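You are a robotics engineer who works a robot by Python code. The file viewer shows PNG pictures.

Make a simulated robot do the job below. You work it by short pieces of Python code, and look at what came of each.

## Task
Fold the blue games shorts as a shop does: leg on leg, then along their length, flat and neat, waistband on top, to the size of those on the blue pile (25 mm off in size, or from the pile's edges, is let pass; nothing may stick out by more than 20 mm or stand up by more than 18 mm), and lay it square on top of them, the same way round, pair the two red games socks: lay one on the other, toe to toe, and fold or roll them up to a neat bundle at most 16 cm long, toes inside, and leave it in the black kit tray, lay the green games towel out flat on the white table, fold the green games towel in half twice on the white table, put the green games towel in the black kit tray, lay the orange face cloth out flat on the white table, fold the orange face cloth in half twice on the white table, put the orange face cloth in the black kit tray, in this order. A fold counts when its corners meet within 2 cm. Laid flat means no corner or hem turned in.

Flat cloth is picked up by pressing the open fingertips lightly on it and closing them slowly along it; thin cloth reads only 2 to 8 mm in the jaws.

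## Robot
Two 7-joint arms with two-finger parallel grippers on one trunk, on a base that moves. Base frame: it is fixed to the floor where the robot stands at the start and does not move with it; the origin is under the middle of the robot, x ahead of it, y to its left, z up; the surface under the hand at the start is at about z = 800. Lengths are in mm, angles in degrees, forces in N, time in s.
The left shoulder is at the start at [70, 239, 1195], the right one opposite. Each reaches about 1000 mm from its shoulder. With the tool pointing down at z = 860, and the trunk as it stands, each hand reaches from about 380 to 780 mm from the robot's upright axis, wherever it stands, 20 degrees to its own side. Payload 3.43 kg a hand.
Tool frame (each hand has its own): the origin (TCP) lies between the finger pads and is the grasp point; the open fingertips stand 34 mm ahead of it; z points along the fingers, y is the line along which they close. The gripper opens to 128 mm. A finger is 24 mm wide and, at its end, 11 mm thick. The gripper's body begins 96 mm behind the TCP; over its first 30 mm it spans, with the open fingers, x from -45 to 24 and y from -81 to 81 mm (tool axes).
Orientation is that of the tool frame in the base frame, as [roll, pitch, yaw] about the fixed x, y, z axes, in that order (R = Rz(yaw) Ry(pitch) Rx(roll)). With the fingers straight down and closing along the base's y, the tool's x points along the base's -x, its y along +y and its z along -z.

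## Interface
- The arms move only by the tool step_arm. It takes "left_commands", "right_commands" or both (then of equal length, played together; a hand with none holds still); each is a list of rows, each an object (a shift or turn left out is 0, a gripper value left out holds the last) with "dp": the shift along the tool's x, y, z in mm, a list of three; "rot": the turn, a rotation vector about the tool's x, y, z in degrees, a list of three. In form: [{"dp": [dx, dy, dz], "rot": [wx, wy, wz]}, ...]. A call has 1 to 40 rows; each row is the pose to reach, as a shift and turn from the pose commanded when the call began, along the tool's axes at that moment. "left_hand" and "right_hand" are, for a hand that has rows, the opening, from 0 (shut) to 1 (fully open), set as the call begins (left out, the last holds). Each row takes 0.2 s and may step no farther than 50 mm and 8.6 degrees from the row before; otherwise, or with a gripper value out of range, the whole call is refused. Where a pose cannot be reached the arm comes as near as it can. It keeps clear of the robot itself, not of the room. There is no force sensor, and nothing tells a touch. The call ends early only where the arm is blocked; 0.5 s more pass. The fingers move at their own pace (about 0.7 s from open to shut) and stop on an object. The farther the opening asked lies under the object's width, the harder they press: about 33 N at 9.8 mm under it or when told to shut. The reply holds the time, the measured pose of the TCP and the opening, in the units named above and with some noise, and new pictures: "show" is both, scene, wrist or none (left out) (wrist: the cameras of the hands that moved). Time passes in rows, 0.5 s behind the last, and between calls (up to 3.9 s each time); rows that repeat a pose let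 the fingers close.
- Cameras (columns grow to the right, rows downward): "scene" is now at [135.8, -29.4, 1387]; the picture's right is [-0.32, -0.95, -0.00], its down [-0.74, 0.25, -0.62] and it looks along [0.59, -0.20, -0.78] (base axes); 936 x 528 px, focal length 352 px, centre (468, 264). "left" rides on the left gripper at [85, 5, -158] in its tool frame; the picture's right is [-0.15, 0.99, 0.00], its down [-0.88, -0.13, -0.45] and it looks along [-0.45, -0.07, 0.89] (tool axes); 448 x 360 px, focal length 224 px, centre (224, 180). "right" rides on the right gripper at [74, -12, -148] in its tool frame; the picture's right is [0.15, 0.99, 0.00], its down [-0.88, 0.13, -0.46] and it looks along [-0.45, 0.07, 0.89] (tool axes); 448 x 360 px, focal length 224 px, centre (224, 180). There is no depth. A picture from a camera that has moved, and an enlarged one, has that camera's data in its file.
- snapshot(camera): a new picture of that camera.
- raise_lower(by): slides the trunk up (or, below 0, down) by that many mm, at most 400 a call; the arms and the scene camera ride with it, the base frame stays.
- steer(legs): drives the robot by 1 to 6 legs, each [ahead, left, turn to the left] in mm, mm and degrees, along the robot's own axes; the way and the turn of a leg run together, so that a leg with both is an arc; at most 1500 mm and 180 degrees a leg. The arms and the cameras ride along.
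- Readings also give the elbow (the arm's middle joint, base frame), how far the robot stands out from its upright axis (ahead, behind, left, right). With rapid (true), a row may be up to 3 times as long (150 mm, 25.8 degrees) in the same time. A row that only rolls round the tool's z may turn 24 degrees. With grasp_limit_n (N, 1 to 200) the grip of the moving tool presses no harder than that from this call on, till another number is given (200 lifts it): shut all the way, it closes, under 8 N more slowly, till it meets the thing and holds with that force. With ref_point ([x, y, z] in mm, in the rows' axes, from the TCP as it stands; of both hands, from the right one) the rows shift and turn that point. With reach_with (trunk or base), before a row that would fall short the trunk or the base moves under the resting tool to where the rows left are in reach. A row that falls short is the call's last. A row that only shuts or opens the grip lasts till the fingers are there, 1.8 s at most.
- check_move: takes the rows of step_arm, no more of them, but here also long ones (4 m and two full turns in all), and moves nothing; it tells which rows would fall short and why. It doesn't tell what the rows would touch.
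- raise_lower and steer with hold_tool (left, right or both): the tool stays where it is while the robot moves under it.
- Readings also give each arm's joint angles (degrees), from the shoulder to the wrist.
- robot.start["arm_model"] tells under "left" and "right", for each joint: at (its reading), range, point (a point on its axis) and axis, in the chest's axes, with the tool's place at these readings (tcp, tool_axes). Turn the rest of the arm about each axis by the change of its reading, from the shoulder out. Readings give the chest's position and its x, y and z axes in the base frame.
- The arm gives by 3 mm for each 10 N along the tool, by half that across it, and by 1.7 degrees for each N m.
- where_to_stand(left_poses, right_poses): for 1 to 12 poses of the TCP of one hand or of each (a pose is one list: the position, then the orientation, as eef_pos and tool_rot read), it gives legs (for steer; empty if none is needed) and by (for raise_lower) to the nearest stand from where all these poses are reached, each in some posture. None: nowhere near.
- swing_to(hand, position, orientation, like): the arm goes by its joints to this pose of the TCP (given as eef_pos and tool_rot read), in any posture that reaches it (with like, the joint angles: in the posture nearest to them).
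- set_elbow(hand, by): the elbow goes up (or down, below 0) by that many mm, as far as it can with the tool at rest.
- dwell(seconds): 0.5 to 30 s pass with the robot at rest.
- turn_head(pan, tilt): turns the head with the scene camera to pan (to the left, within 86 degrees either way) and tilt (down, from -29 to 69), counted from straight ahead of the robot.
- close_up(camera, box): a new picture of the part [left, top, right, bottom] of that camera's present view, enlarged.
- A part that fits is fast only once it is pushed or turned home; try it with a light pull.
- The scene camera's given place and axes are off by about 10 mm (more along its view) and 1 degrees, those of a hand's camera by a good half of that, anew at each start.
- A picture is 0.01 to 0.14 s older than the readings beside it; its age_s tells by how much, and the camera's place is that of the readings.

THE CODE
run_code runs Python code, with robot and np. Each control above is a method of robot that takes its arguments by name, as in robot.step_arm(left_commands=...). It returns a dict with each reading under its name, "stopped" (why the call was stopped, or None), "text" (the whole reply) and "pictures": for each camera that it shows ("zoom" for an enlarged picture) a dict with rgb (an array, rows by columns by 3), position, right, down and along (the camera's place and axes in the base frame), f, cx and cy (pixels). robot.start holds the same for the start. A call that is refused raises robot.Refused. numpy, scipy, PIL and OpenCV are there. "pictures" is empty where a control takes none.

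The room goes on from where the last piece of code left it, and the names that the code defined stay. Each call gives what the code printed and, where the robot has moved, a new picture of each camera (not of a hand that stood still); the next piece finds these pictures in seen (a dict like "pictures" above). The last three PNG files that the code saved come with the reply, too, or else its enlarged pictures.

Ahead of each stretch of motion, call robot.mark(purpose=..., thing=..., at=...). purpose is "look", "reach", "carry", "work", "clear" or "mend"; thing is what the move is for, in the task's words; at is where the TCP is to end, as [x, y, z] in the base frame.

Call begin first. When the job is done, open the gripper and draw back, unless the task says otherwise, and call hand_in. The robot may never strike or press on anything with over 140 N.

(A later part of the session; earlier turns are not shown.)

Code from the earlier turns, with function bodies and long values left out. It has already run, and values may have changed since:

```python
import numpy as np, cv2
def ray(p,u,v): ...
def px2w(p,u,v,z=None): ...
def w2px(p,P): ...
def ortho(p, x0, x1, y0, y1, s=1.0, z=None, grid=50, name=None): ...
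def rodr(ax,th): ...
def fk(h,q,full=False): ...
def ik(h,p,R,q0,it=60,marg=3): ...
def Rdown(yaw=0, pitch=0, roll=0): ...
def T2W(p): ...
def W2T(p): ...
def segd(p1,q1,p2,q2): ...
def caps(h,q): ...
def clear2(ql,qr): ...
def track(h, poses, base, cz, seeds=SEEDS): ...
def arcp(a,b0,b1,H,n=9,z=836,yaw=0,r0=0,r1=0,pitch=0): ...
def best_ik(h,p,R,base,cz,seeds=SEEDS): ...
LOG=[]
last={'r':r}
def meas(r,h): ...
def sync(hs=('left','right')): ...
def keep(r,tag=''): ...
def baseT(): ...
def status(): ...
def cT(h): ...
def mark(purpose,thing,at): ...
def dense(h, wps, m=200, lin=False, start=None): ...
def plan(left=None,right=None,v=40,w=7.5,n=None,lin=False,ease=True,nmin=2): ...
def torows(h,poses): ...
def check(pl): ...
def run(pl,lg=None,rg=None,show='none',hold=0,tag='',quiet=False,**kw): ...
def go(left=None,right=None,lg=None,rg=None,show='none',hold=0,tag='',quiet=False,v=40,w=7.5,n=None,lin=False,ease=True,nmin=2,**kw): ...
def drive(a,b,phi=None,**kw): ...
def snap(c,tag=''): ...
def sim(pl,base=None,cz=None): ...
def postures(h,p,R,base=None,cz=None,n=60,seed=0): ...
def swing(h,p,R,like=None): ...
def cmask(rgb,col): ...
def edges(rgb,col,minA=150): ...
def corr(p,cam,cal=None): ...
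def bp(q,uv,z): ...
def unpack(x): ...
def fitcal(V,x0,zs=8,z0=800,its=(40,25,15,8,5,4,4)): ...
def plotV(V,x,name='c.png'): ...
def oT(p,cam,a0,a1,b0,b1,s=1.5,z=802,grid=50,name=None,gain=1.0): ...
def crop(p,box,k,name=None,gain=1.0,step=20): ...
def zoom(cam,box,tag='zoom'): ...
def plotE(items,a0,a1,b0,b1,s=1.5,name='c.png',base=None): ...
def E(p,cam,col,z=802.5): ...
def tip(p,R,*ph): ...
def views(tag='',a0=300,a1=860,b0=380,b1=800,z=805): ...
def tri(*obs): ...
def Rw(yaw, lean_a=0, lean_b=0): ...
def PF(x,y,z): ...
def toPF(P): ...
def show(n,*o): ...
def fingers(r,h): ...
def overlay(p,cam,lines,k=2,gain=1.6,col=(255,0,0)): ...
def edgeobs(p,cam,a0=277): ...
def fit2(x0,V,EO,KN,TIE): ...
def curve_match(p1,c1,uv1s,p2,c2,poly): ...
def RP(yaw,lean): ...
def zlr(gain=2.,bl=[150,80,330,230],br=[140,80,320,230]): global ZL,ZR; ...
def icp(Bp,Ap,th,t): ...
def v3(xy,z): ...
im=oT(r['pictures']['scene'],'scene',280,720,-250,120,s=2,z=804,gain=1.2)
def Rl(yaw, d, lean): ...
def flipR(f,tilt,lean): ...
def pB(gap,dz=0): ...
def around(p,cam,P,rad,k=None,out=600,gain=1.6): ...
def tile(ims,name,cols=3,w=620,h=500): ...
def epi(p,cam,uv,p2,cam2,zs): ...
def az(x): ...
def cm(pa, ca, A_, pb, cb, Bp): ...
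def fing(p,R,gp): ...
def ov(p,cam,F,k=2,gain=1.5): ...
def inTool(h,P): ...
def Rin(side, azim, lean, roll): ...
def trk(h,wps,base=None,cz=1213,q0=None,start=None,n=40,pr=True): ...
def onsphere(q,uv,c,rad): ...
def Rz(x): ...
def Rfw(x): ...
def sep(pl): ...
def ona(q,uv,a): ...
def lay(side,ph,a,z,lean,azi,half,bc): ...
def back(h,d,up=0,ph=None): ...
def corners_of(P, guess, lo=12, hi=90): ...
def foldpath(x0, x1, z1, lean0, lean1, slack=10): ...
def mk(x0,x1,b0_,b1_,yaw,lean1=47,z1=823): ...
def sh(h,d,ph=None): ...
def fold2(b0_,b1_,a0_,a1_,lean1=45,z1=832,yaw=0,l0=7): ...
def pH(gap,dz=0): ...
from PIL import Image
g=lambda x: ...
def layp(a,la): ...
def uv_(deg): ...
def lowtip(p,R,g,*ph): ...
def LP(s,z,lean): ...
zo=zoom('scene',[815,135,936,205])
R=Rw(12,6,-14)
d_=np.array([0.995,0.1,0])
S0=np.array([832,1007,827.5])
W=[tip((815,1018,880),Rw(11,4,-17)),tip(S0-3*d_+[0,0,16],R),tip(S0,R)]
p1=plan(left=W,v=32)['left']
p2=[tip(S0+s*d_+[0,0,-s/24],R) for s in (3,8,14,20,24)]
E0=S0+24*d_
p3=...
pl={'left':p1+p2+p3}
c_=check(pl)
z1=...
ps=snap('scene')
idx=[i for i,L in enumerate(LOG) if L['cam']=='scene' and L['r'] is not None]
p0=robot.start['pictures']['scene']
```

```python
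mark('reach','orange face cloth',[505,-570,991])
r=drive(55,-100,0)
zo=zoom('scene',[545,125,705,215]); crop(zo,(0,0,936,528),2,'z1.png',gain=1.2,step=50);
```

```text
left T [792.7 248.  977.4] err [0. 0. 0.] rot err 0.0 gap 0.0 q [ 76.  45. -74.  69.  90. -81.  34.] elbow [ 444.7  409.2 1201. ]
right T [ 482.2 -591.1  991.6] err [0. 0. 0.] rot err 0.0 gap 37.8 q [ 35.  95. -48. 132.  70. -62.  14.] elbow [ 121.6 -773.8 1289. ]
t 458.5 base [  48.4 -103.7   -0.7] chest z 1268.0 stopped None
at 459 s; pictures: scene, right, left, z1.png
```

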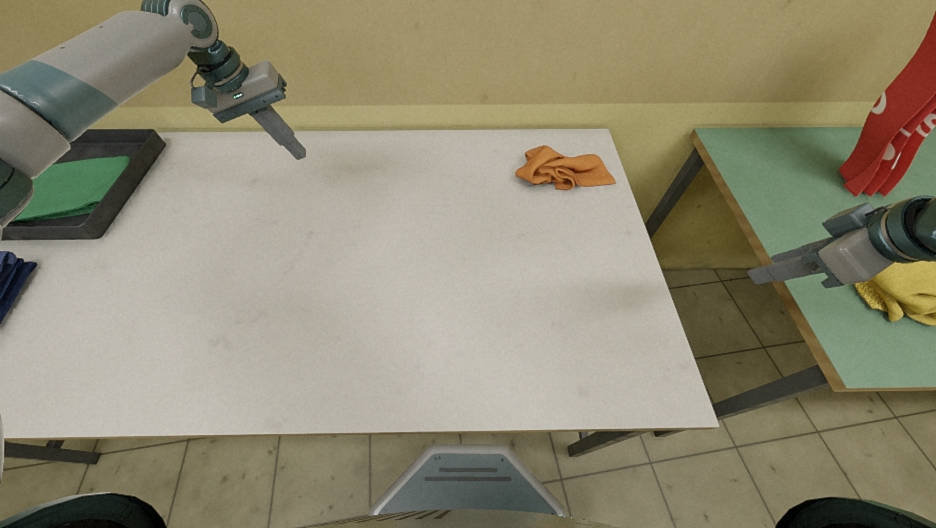

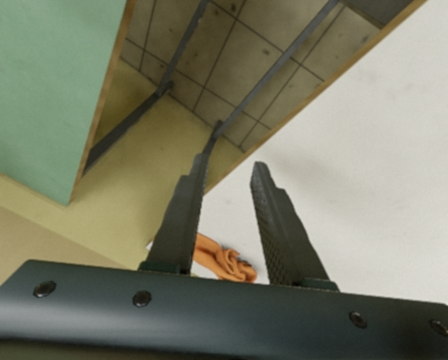

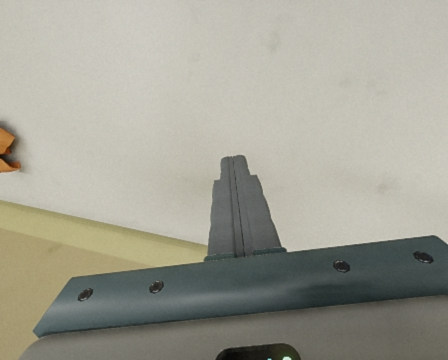

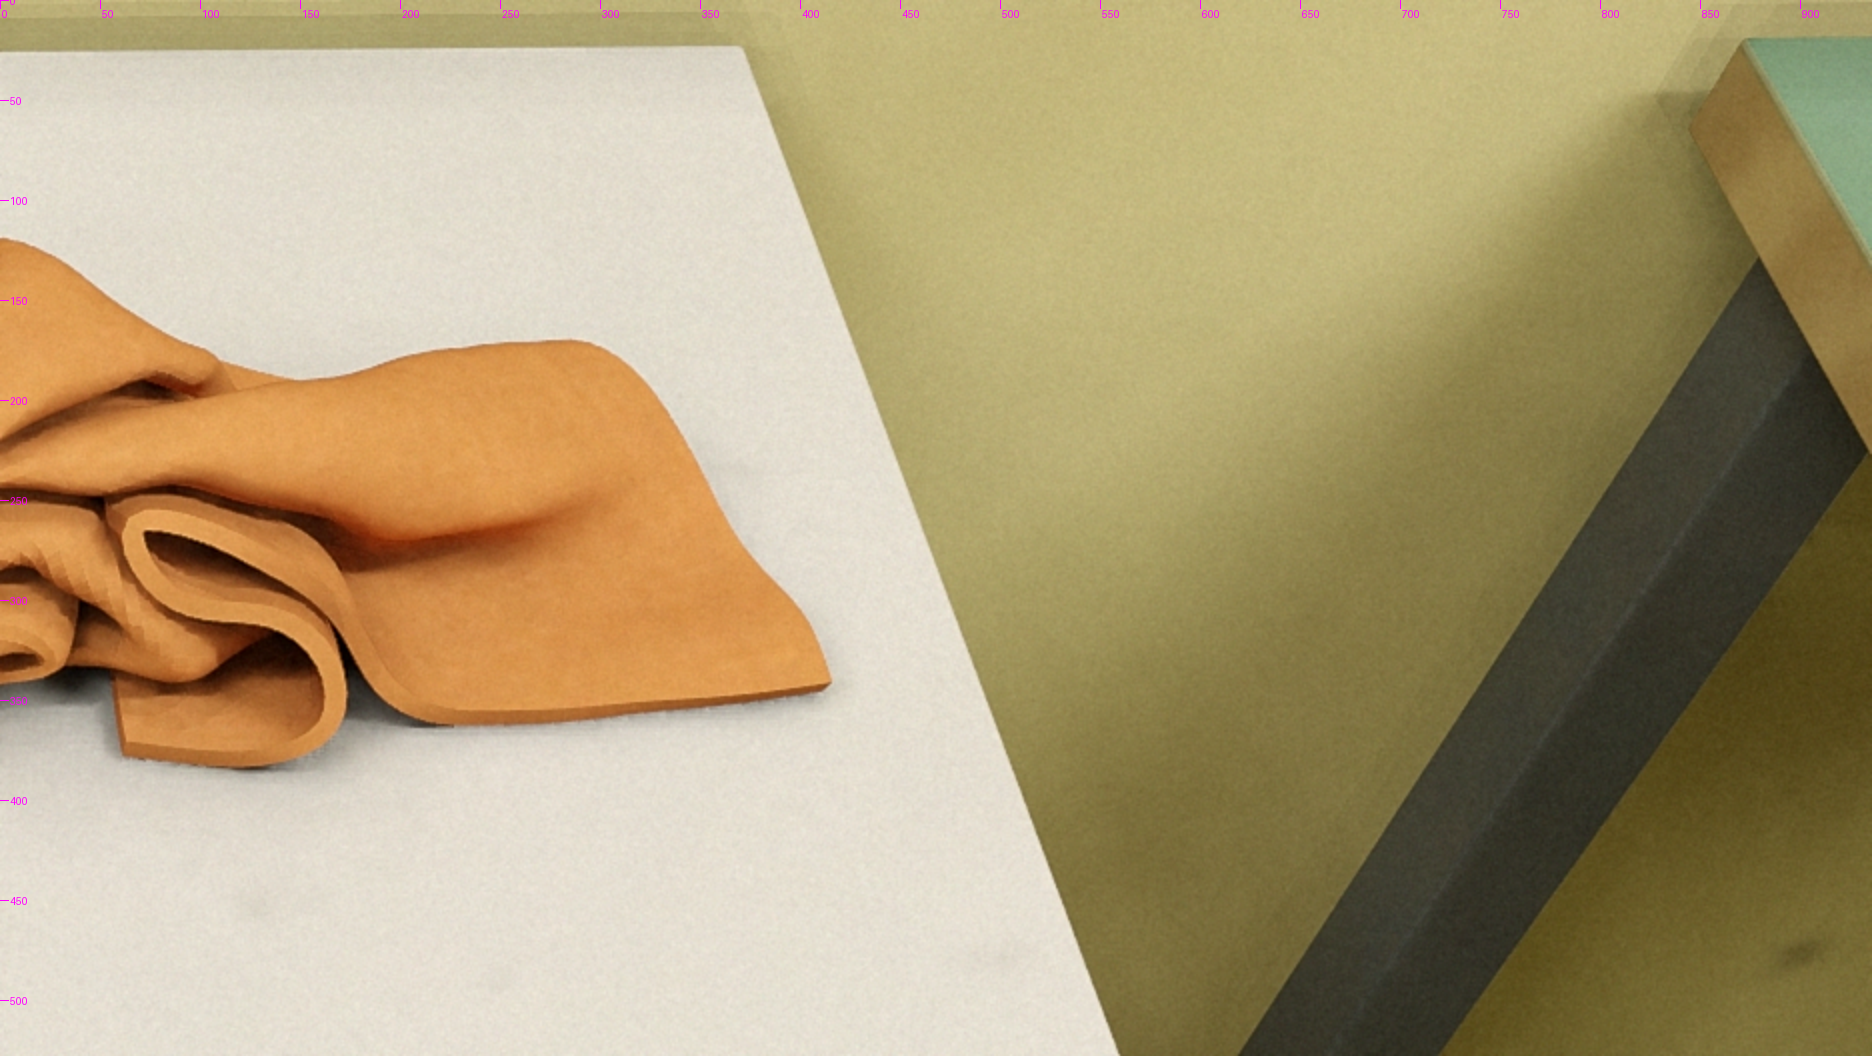

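```python
q=corr(zo,'scene')
print('B',bp(q,np.array([[415,342]],float),804.5).round(1),'near hem',bp(q,np.array([[350,349],[290,354],[230,356]],float),804.5).round(0).tolist())
print('side',bp(q,np.array([[405,312],[385,288],[368,264]],float),805).round(0).tolist())
print('A',bp(q,np.array([[62,370]],float),804.5).round(1))
print('edge',bp(q,np.array([[372,24],[560,527]],float),800).round(0).tolist())
zr=zoom('right',[180,215,270,290]); crop(zr,(0,0,448,360),2,'z2.png',gain=1.2,step=40)
zo2=zoom('scene',[505,135,625,200]); crop(zo2,(0,0,936,528),2,'z1.png',gain=1.2,step=50)
print(cT('right')[1].round(2))
```

```text
B [[ 855.2 -488.   804.5]] near hem [[851.0, -459.0, 804.0], [848.0, -432.0, 804.0], [847.0, -406.0, 804.0]]
side [[873.0, -488.0, 805.0], [889.0, -482.0, 805.0], [904.0, -478.0, 805.0]]
A [[ 839.1 -331.7  804.5]]
edge [[1083.0, -523.0, 800.0], [753.0, -525.0, 800.0]]
[[-0.8 -0.5  0.3]
 [-0.5  0.9 -0. ]
 [-0.3 -0.2 -0.9]]
at 459 s; pictures: z2.png, z1.png
```

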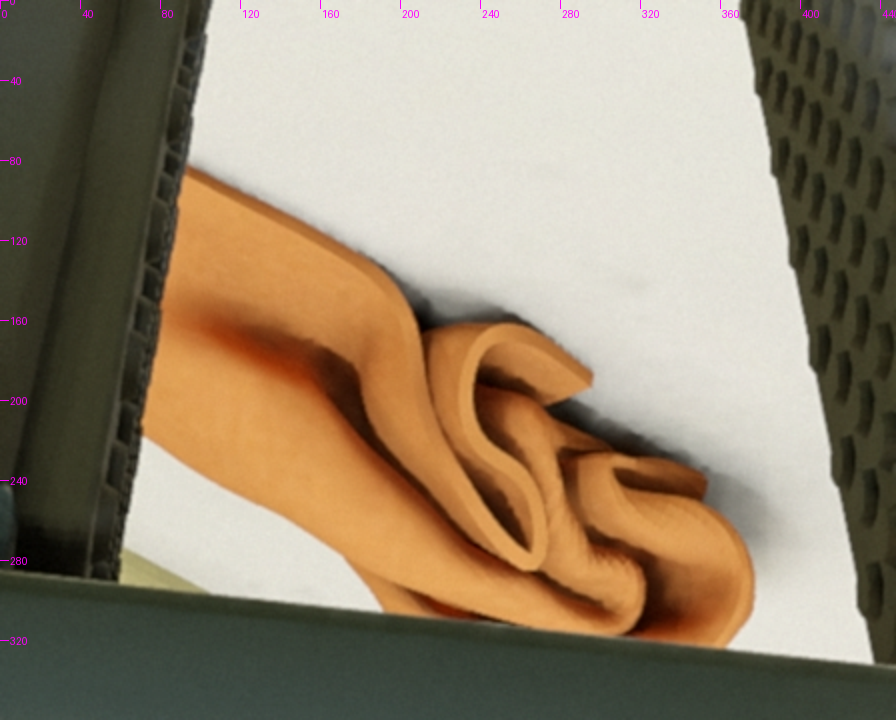

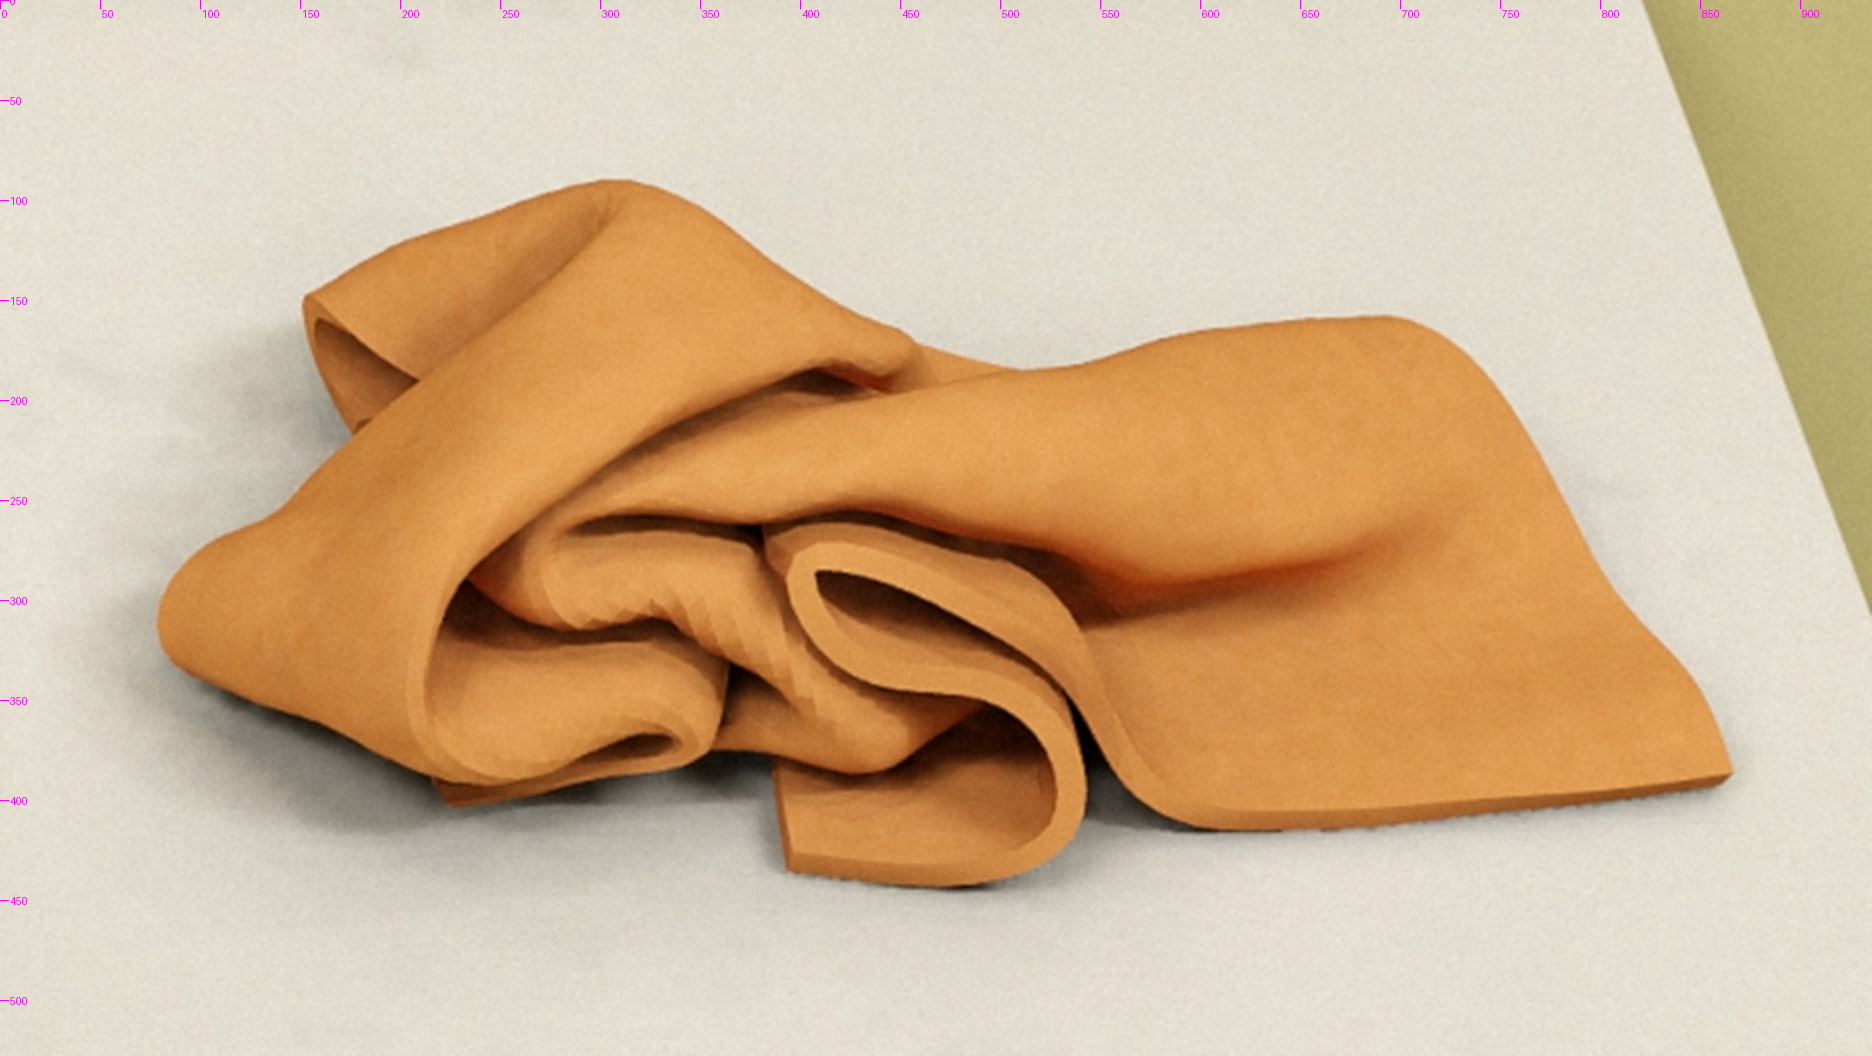

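```python
Bc=np.array([855.2,-488,0]); u_=np.r_[az(38),0]; RB=Rl(128,az(38),3)
ctr=Bc+16*u_
W=[tip((700,-520,975),Rl(80,az(20),12)),tip(ctr+[0,0,925],RB)]
pl=plan(right=W,v=40,w=8); print(len(pl['right'])); c_=check(pl); sim(pl)
print(trk('right',[tip(ctr+[0,0,801],RB)],cz=1180,start=W[-1],q0=track('right',pl['right'],baseT(),1268,[last['r']['right_joint angles']])[1][-1],n=8)[0])
```

```text
15
every row is in reach
right ik err 0.4 q end [  79.   19.  -62.   23.   66.  -88. -127.]
clear [338.9 384.9]
right err 0.5 n 9
[[  85.   21.  -62.   27.   66.  -95. -125.]
 [  84.   21.  -62.   27.   66.  -94. -125.]
 [  83.   21.  -62.   27.   66.  -93. -125.]
 [  82.   21.  -62.   27.   66.  -92. -125.]
 [  81.   20.  -62.   26.   66.  -90. -126.]
 [  80.   20.  -62.   25.   66.  -89. -126.]
 [  79.   19.  -62.   23.   65.  -87. -128.]
 [  78.   18.  -62.   20.   65.  -85. -129.]
 [  78.   17.  -62.   17.   65.  -83. -131.]]
0.48647536829991656
at 459 s; pictures: scene
```

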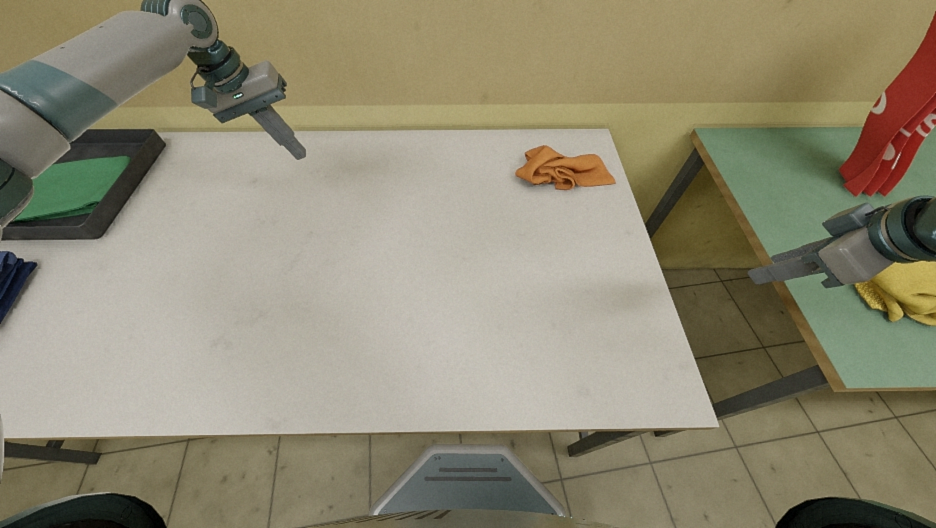

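```python
mark('reach','orange face cloth',ctr+[0,0,835]); run(pl,rg=48)
zr=zoom('right',[130,60,370,252]); 
im=overlay(zr,'right',fing(*tip(ctr+[0,0,801],RB),48),k=3,gain=1.2); Image.fromarray(im).save('z2.png')
```

```text
left T [792.7 247.7 977.7] err [-0.1 -0.4  0.3] rot err 0.1 gap 0.0 q [ 77.  45. -74.  70.  90. -81.  34.] elbow [ 443.4  412.  1202. ]
right T [ 865.9 -480.5  958.1] err [-0.5 -1.3 -0.9] rot err 0.2 gap 47.8 q [  77.   23.  -61.   33.   65.  -90. -123.] elbow [ 512.4 -491.6 1196. ]
t 462.8 base [  48.4 -103.7   -0.7] chest z 1268.0 stopped None
Traceback (most recent call last):
  File "code238", line 3, in <module>
    im=overlay(zr,'right',fing(*tip(ctr+[0,0,801],RB),48),k=3,gain=1.2); Image.fromarray(im).save('z2.png')
  File "code57", line 10, in overlay
    im=cv2.resize(g(p,gain),None,fx=k,fy=k,interpolation=cv2.INTER_CUBIC); q=corr(p,cam)
                  ~^^^^^^^^
TypeError: <lambda>() takes 1 positional argument but 2 were given
at 463 s; pictures: scene, right, 749_zoom.png
```

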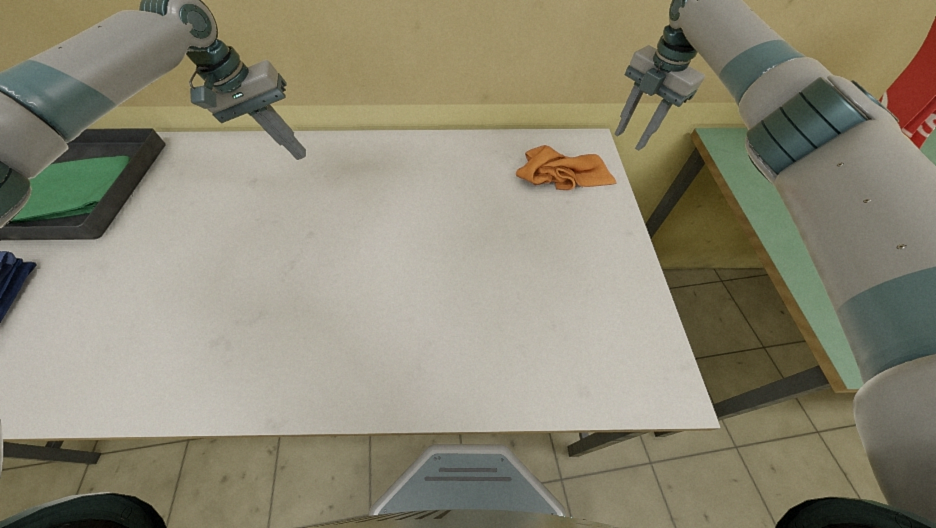

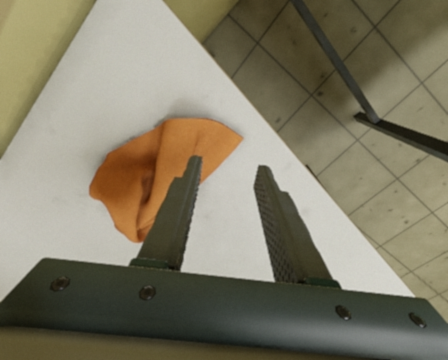

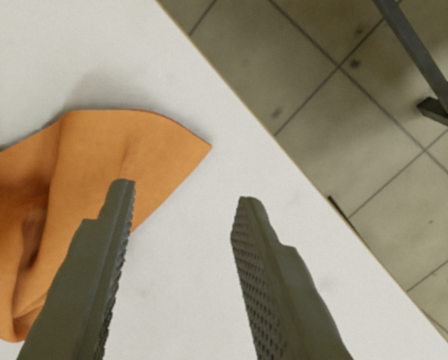

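```python
def g(p,gain=1.0): return np.clip(p['rgb'].astype(float)*gain,0,255).astype(np.uint8)
zr=zoom('right',[150,100,260,188]); zs=zoom('scene',[560,145,630,190])
im=overlay(zr,'right',fing(*tip(ctr+[0,0,801],RB),48),k=3,gain=1.2); Image.fromarray(im).save('z2.png')
crop(zs,(0,0,936,528),2,'z1.png',gain=1.2,step=50);
```

```text
at 463 s; pictures: z2.png, z1.png
```

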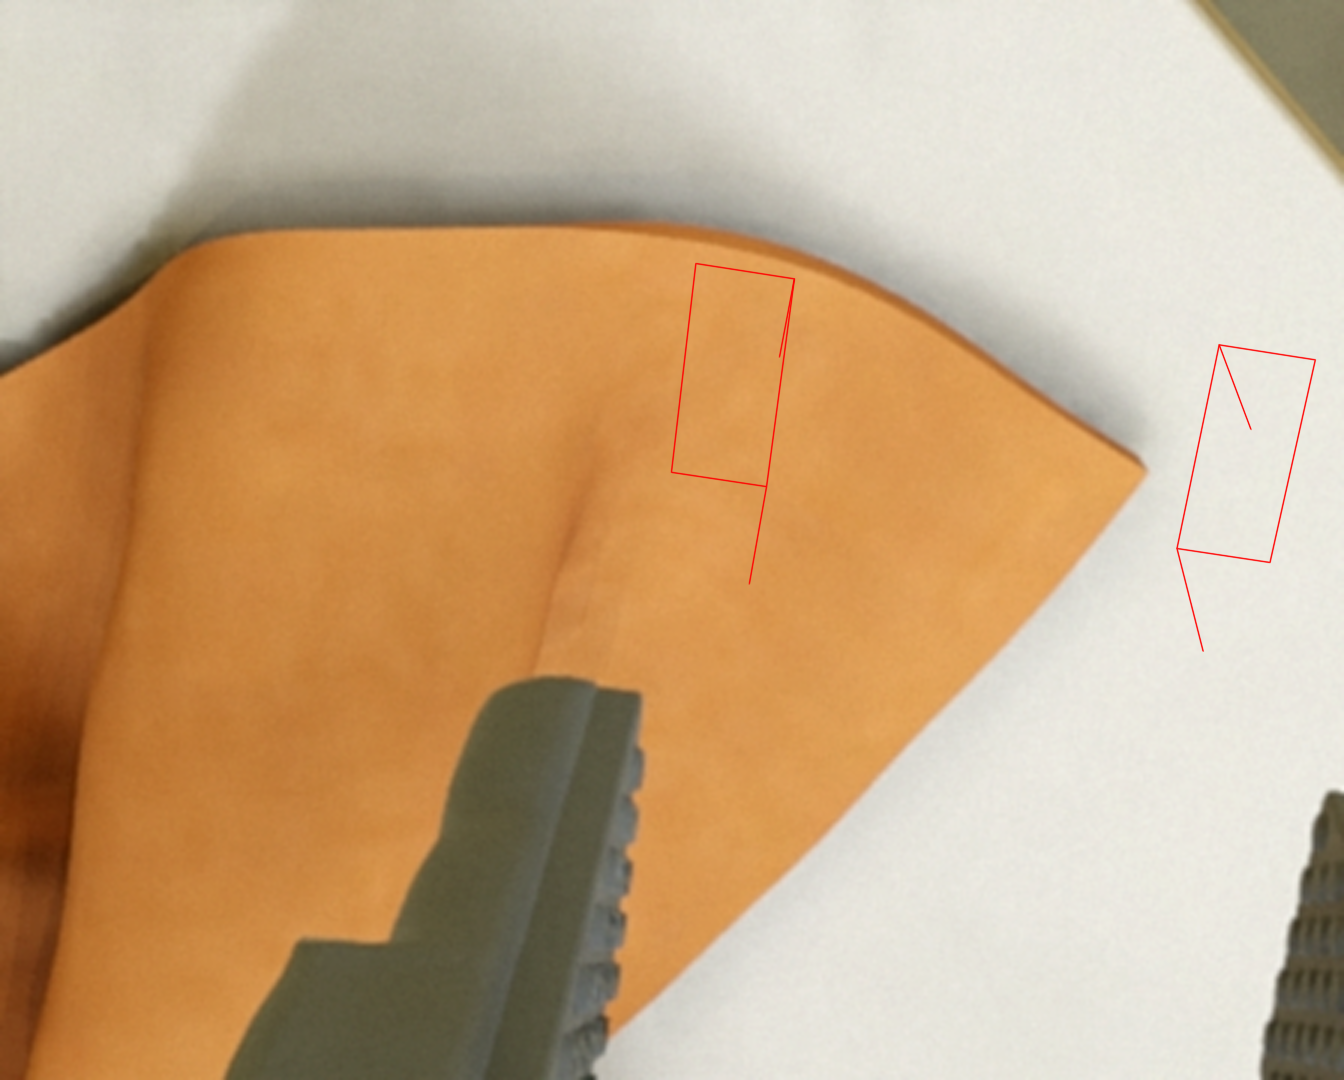

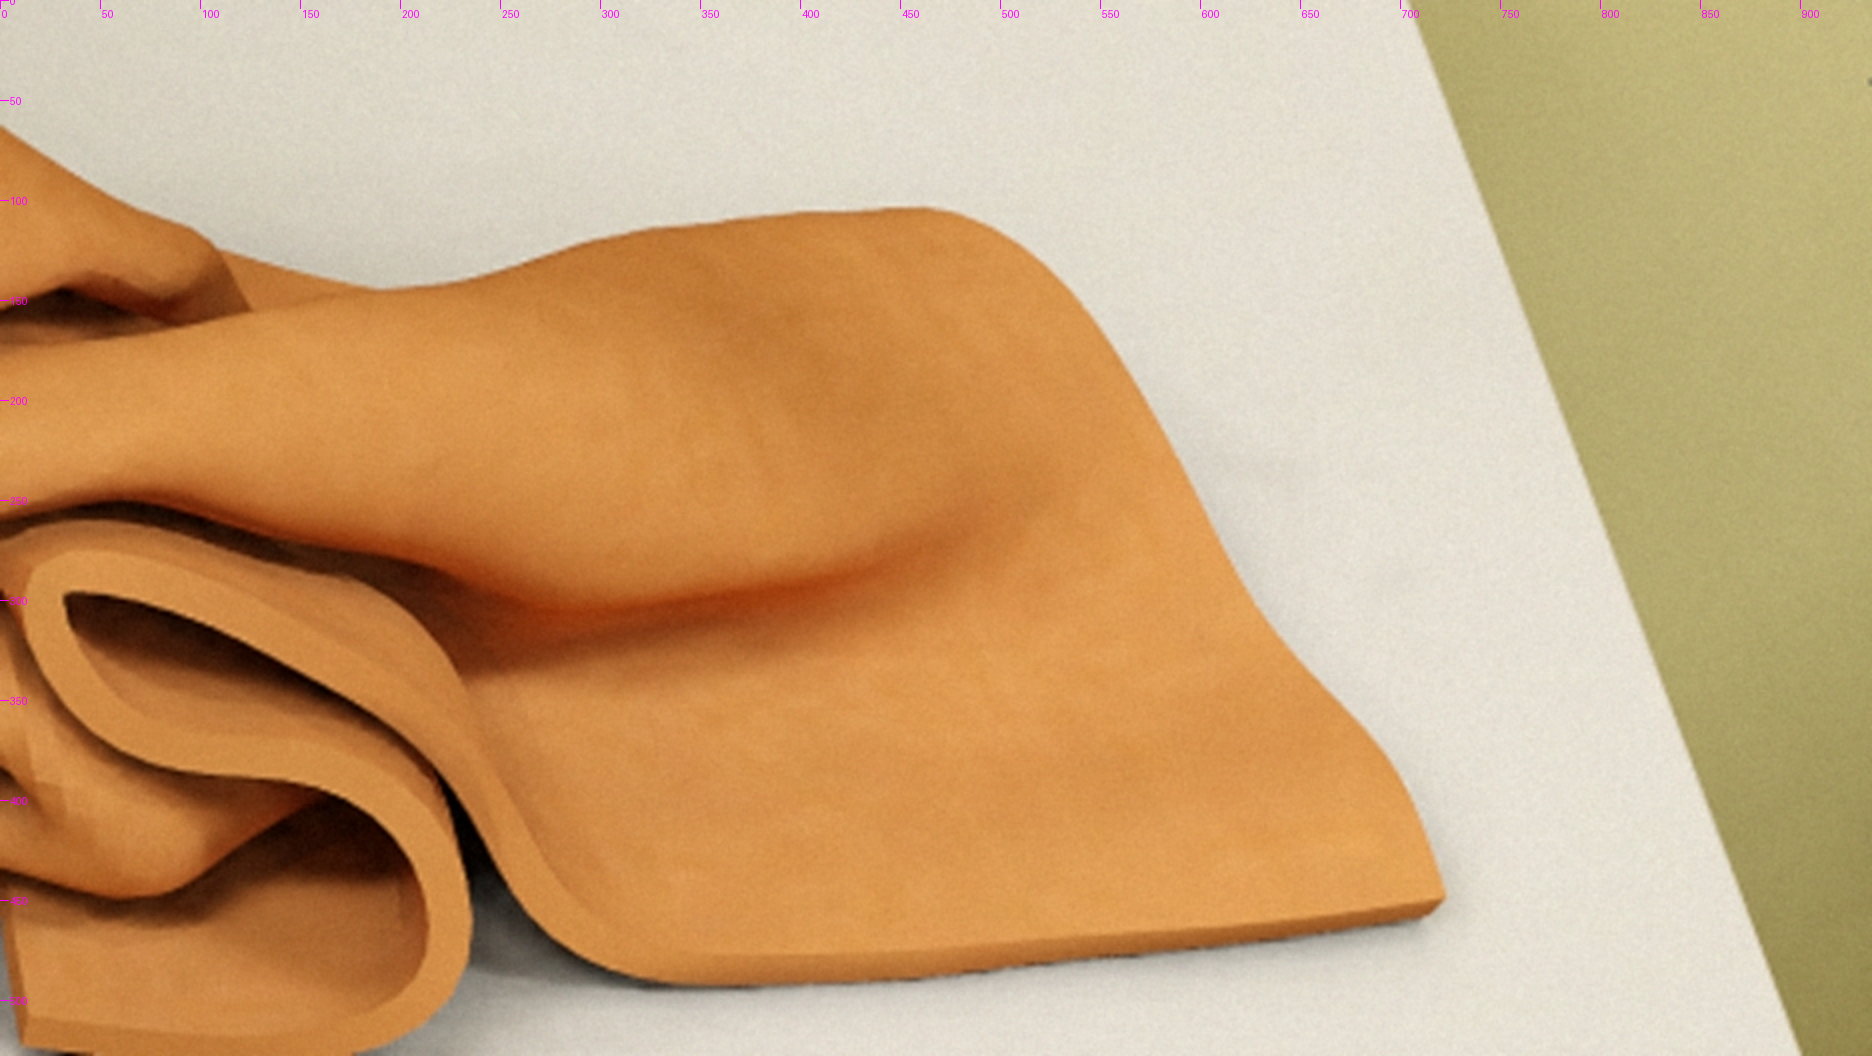

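```python
X,e=tri((zs,'scene',(722,449)),(zr,'right',(382,157))); print(X,e)
cm(zr,'right',np.array([[340,128],[300,102],[250,85],[200,77],[150,76]],float),zs,'scene',[[722,449],[705,400],[680,362],[640,318],[610,270],[575,205],[535,142],[490,112]])
v_=np.r_[az(128),0]
ctr=np.r_[X[:2],0]+15*u_+2*v_; print(ctr)
r=keep(robot.raise_lower(by=-98)); sync(); status()
pl=plan(right=[tip(ctr+[0,0,801.2],RB)],v=12); c_=check(pl)
if 'every row' in c_['text']:
    run(pl); zr=zoom('right',[165,120,295,224]); crop(zr,(0,0,448,360),3,'z2.png',gain=1.2,step=40)
```

```text
[ 852.7 -487.9  806.9] 0.2719774895365382
[340. 128.] [([870.0, -485.0, 810.0], 0.0)]
[300. 102.] [([885.0, -481.0, 809.0], 0.0)]
[250.  85.] [([900.0, -473.0, 812.0], 0.0)]
[200.  77.] [([913.0, -465.0, 820.0], 0.0)]
[150.  76.] [([924.0, -457.0, 829.0], 0.0)]
[ 863.3 -477.1    0. ]
left T [792.6 248.4 880.1] err [0. 0. 0.] rot err 0.0 gap 0.0 q [ 76.  45. -74.  69.  90. -82.  34.] elbow [ 443.8  411.1 1103. ]
right T [ 866.3 -479.9  860.9] err [0. 0. 0.] rot err 0.0 gap 47.8 q [  78.   23.  -63.   32.   67.  -90. -123.] elbow [ 512.9 -490.3 1101. ]
t 464.7 base [  48.4 -103.7   -0.7] chest z 1169.7 stopped None
every row is in reach
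left T [792.4 248.4 879.7] err [-0.1  0.1 -0.4] rot err 0.0 gap 0.0 q [ 76.  45. -74.  69.  90. -82.  34.] elbow [ 443.8  411.1 1103. ]
right T [ 861.5 -478.4  837.2] err [-0.3 -0.2  2. ] rot err 0.2 gap 47.8 q [  76.   24.  -63.   34.   67.  -88. -121.] elbow [ 508.7 -495.5 1085. ]
t 466.0 base [  48.4 -103.7   -0.7] chest z 1169.8 stopped None
at 466 s; pictures: scene, right, left, z2.png
```

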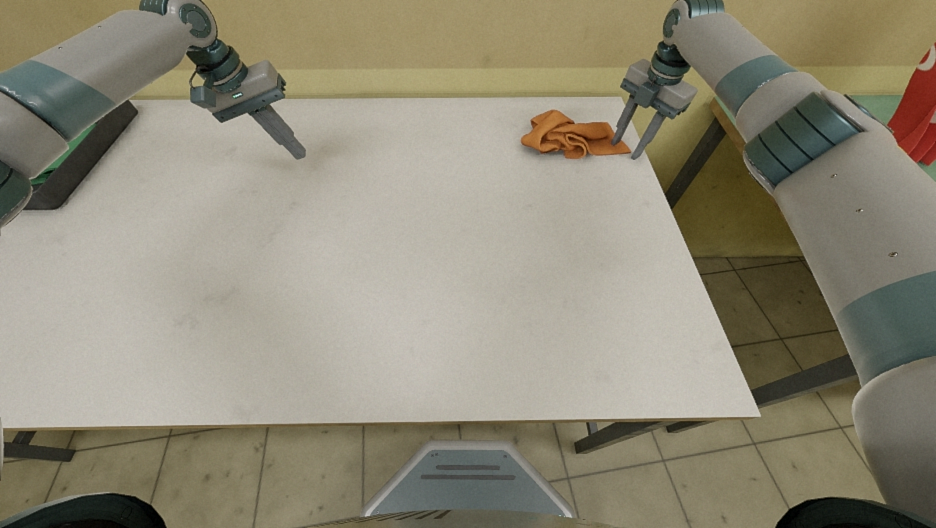

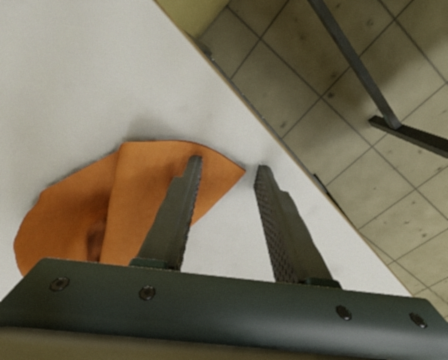

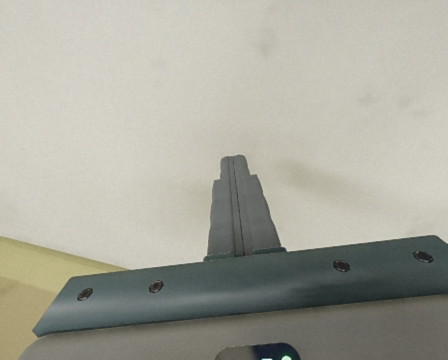

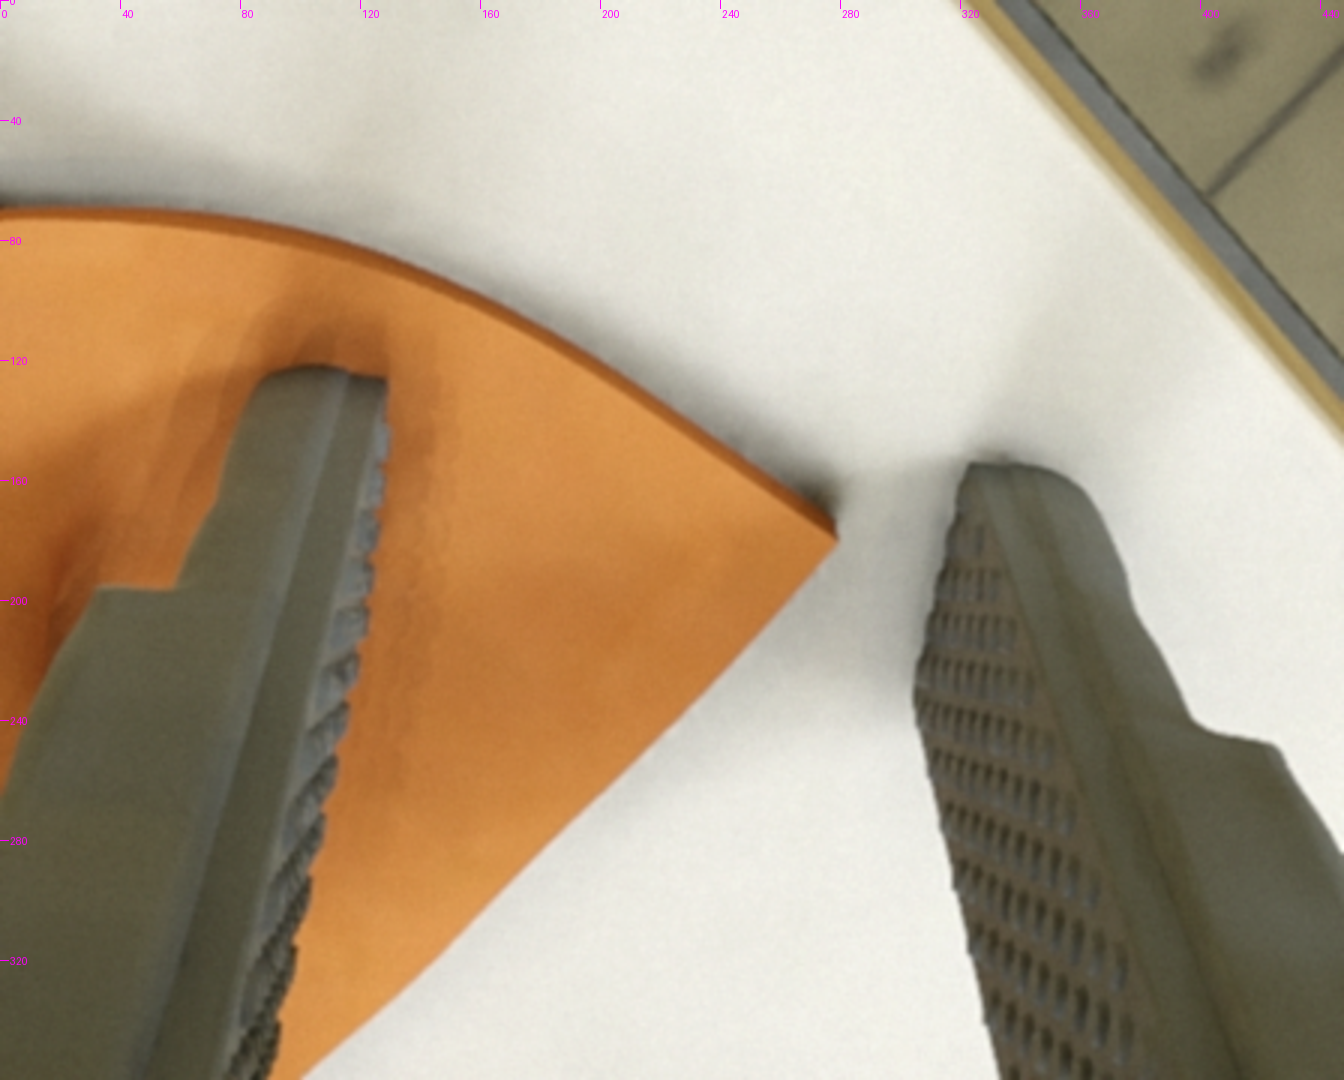

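```python
go(right=[sh('right',21*u_+[0,0,0.8])],n=11,lin=True,ease=False,rg=0,grasp_limit_n=7)
zr=zoom('right',[165,120,295,224]); crop(zr,(0,0,448,360),3,'z2.png',gain=1.3,step=40)
zs=zoom('scene',[580,120,660,170]); crop(zs,(0,0,936,528),2,'z1.png',gain=1.3,step=50);
```

```text
left T [792.4 248.8 879.5] err [-0.2  0.5 -0.6] rot err 0.0 gap 0.0 q [ 76.  45. -74.  69.  90. -82.  34.] elbow [ 443.8  411.1 1103. ]
right T [ 880.4 -464.7  838.6] err [2.  0.5 2.6] rot err 0.2 gap 4.3 q [  80.   15.  -63.   14.   66.  -84. -131.] elbow [ 532.1 -430.2 1112. ]
t 468.8 base [  48.5 -103.6   -0.7] chest z 1169.8 stopped None
at 469 s; pictures: scene, right, z2.png, z1.png
```

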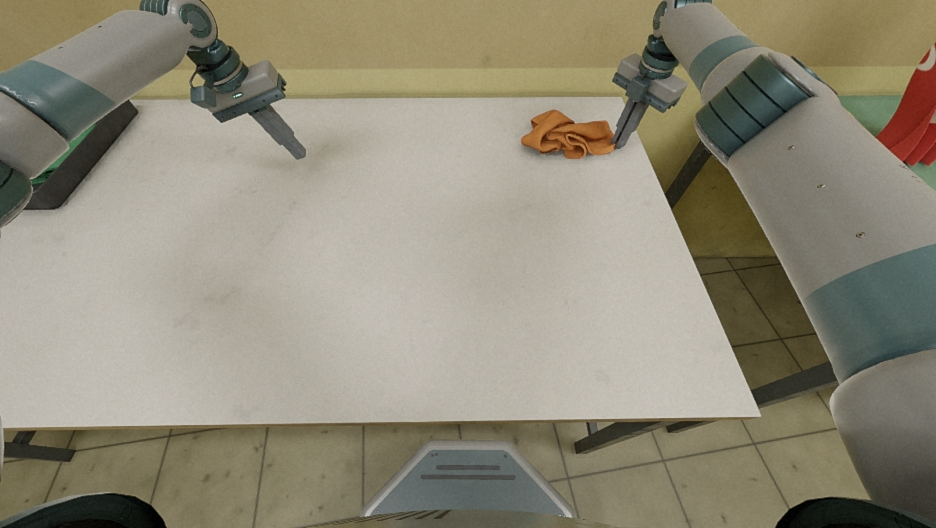

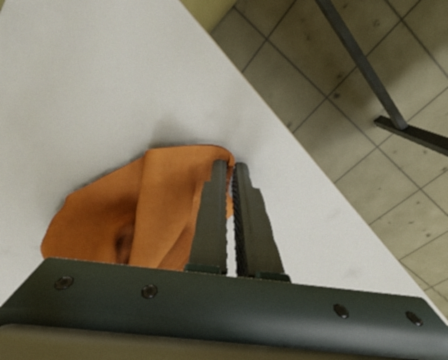

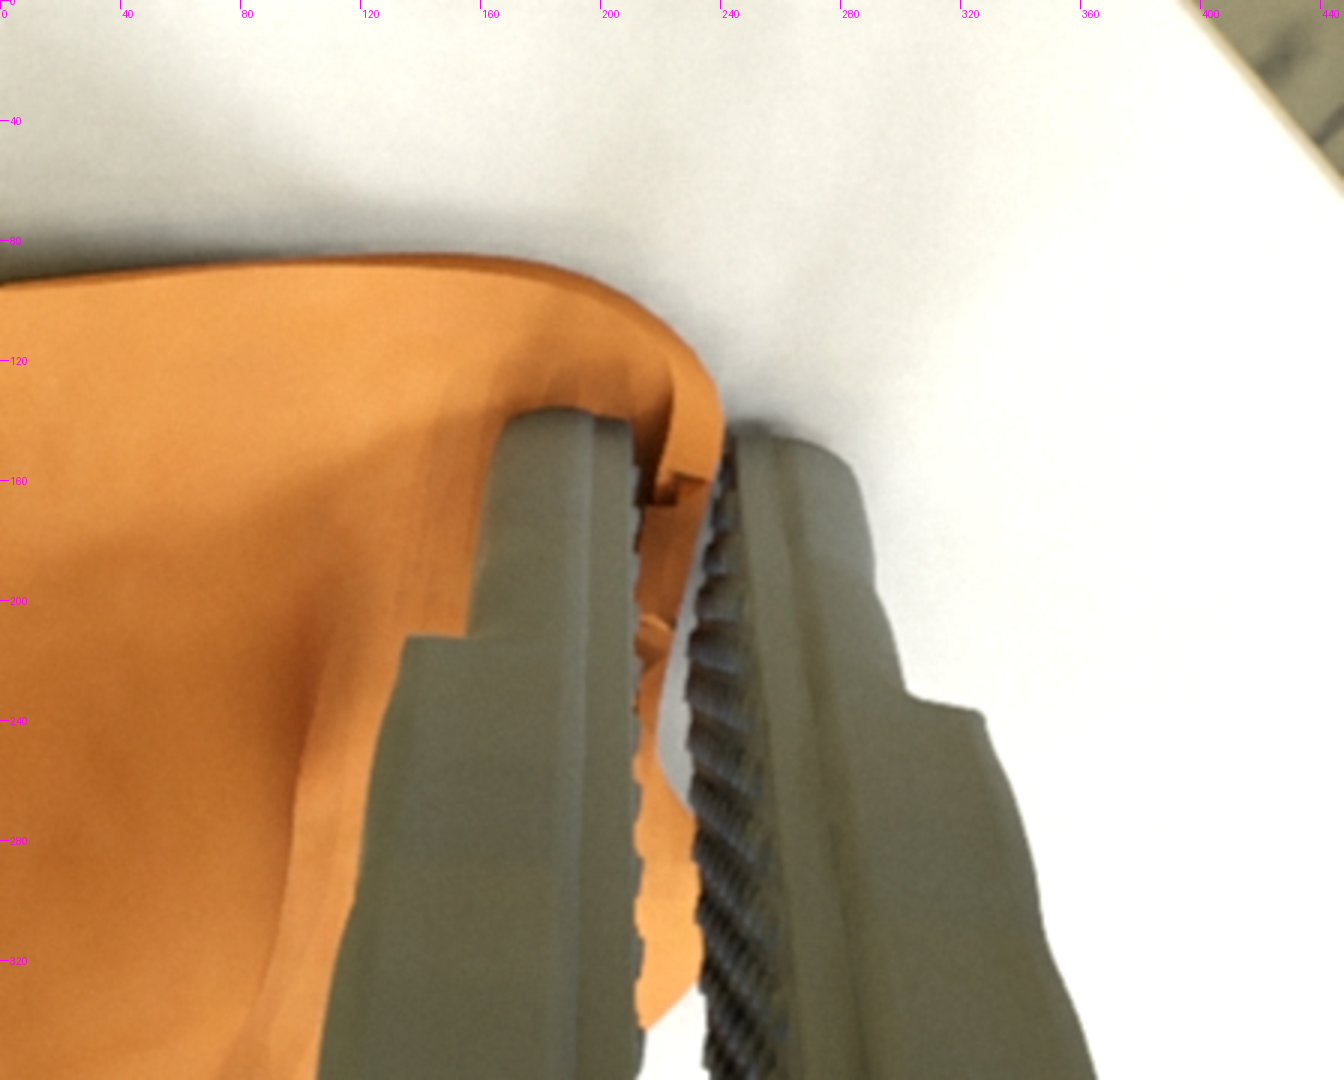

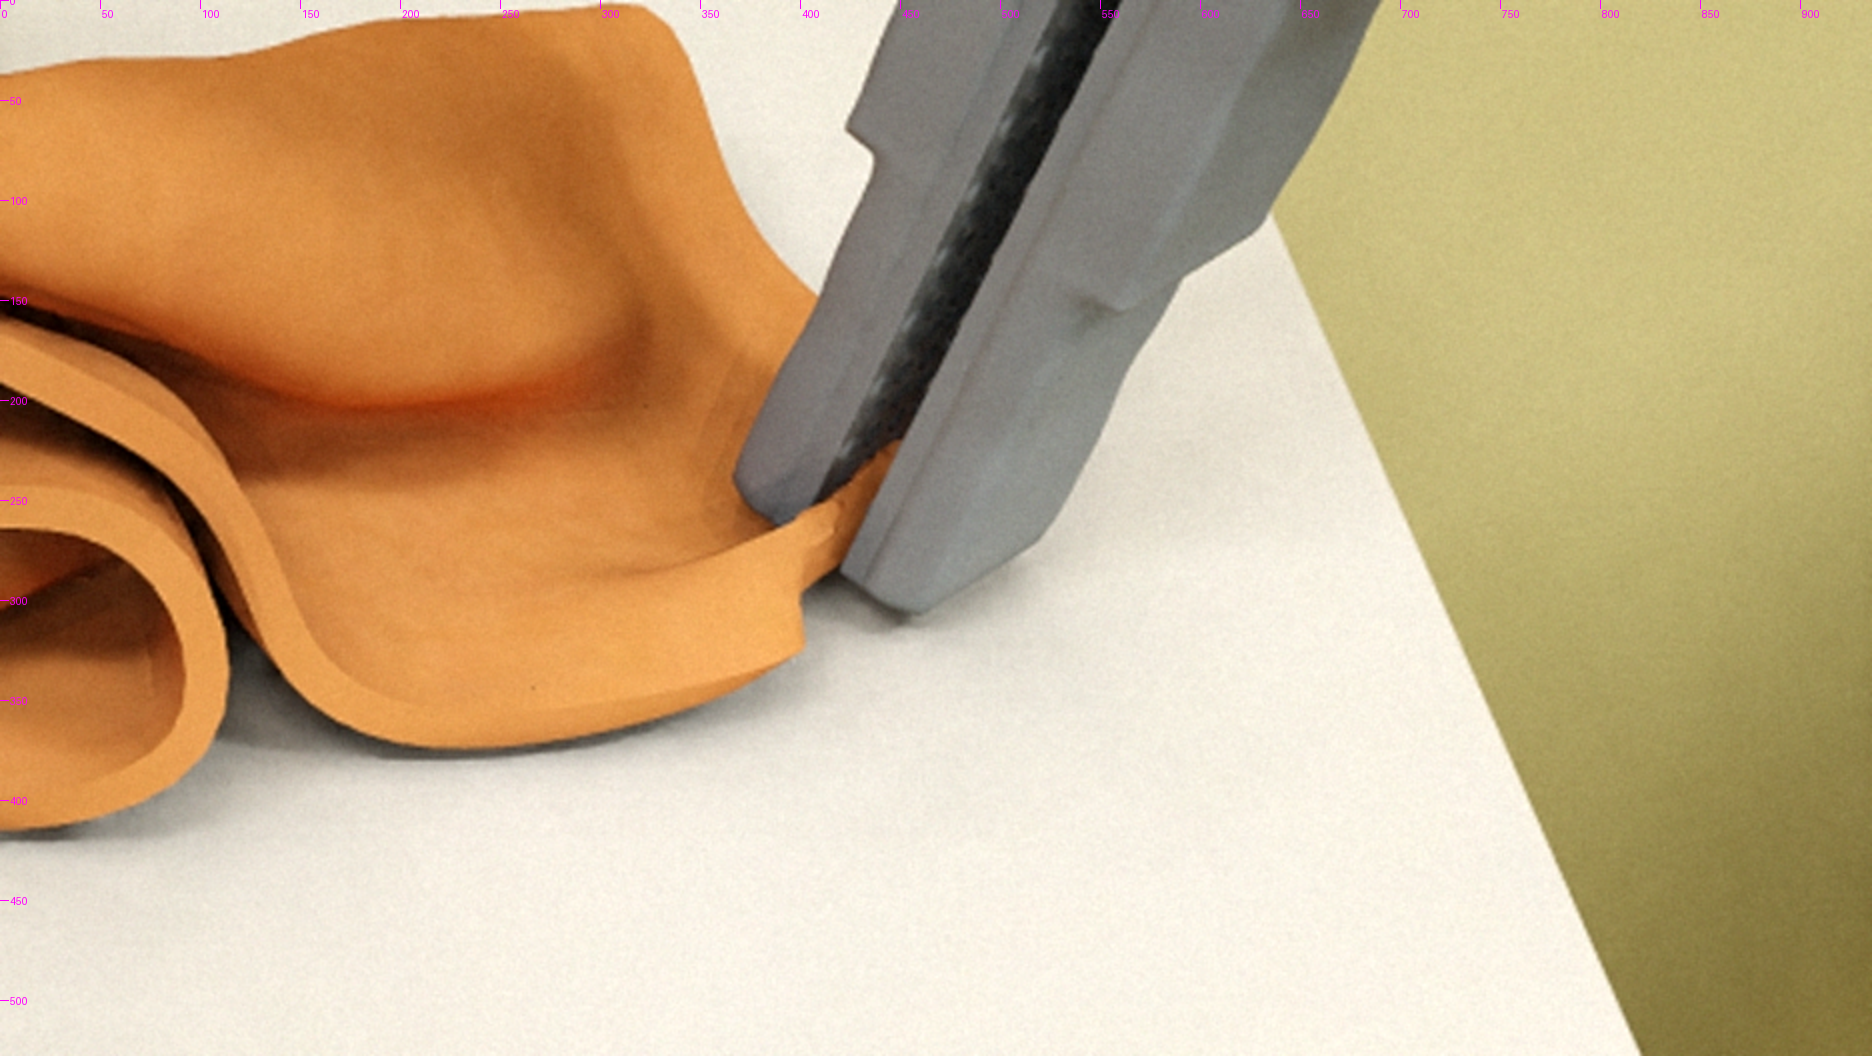

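```python
RH=Rl(122,az(35),48)
WR=[tip((850,-440,1010),Rl(127,az(38),14)),tip((760,-330,1150),Rl(124,az(36),34)),tip((640,-215,1222),RH)]
st=(cT('right')[0]+[0,0,110],cT('right')[1])
e_,qs=trk('right',WR,cz=1280,start=st,n=16)
for roll in (0,90,180):
    RL_=Rin('left',-60,55,roll)
    st=(cT('left')[0]+[0,0,110],cT('left')[1])
    print(roll); trk('left',[tip((600,70,1050),RL_)],cz=1280,start=st,n=8)
```

```text
right err 50.3 n 5
[[  80.   13.  -63.   10.   66.  -82. -133.]
 [  85.   12.  -60.    5.   68.  -87. -136.]
 [  89.   13.  -58.    5.   70.  -92. -137.]]
0
left err 0.4 n 9
[[ 76.  43. -74.  67.  90. -82.  33.]
 [ 74.  48. -72.  76.  92. -78.  39.]
 [ 72.  52. -70.  85.  93. -74.  46.]
 [ 69.  56. -68.  93.  95. -69.  51.]
 [ 67.  59. -67. 101.  95. -64.  57.]
 [ 64.  62. -65. 108.  94. -58.  63.]
 [ 62.  65. -65. 115.  93. -51.  69.]
 [ 59.  67. -64. 122.  89. -45.  76.]
 [ 57.  69. -64. 128.  83. -38.  85.]]
90
left err 2.6 n 9
[[ 76.  43. -74.  67.  90. -82.  33.]
 [ 75.  46. -72.  72.  94. -82.  47.]
 [ 73.  49. -70.  78.  99. -80.  62.]
 [ 70.  53. -68.  86. 103. -76.  78.]
 [ 67.  57. -66.  93. 105. -69.  93.]
 [ 65.  60. -66. 102. 106. -61. 109.]
 [ 63.  64. -66. 110. 104. -52. 126.]
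 [ 61.  68. -67. 119.  97. -43. 147.]
 [ 28.  55. -23. 128.  80. -61. 169.]]
180
left err 0.4 n 9
[[ 76.  43. -74.  67.  90. -82.  33.]
 [ 75.  49. -75.  83.  84. -76.  26.]
 [ 74.  54. -75.  96.  78. -70.  17.]
 [ 73.  58. -76. 107.  72. -64.   6.]
 [ 72.  62. -76. 115.  67. -57.  -7.]
 [ 70.  66. -77. 121.  64. -49. -23.]
 [ 70.  68. -79. 125.  65. -41. -42.]
 [ 72.  70. -82. 127.  71. -34. -65.]
 [ 74.  71. -85. 129.  82. -31. -93.]]
at 469 s; pictures: none, as the robot has not moved
```

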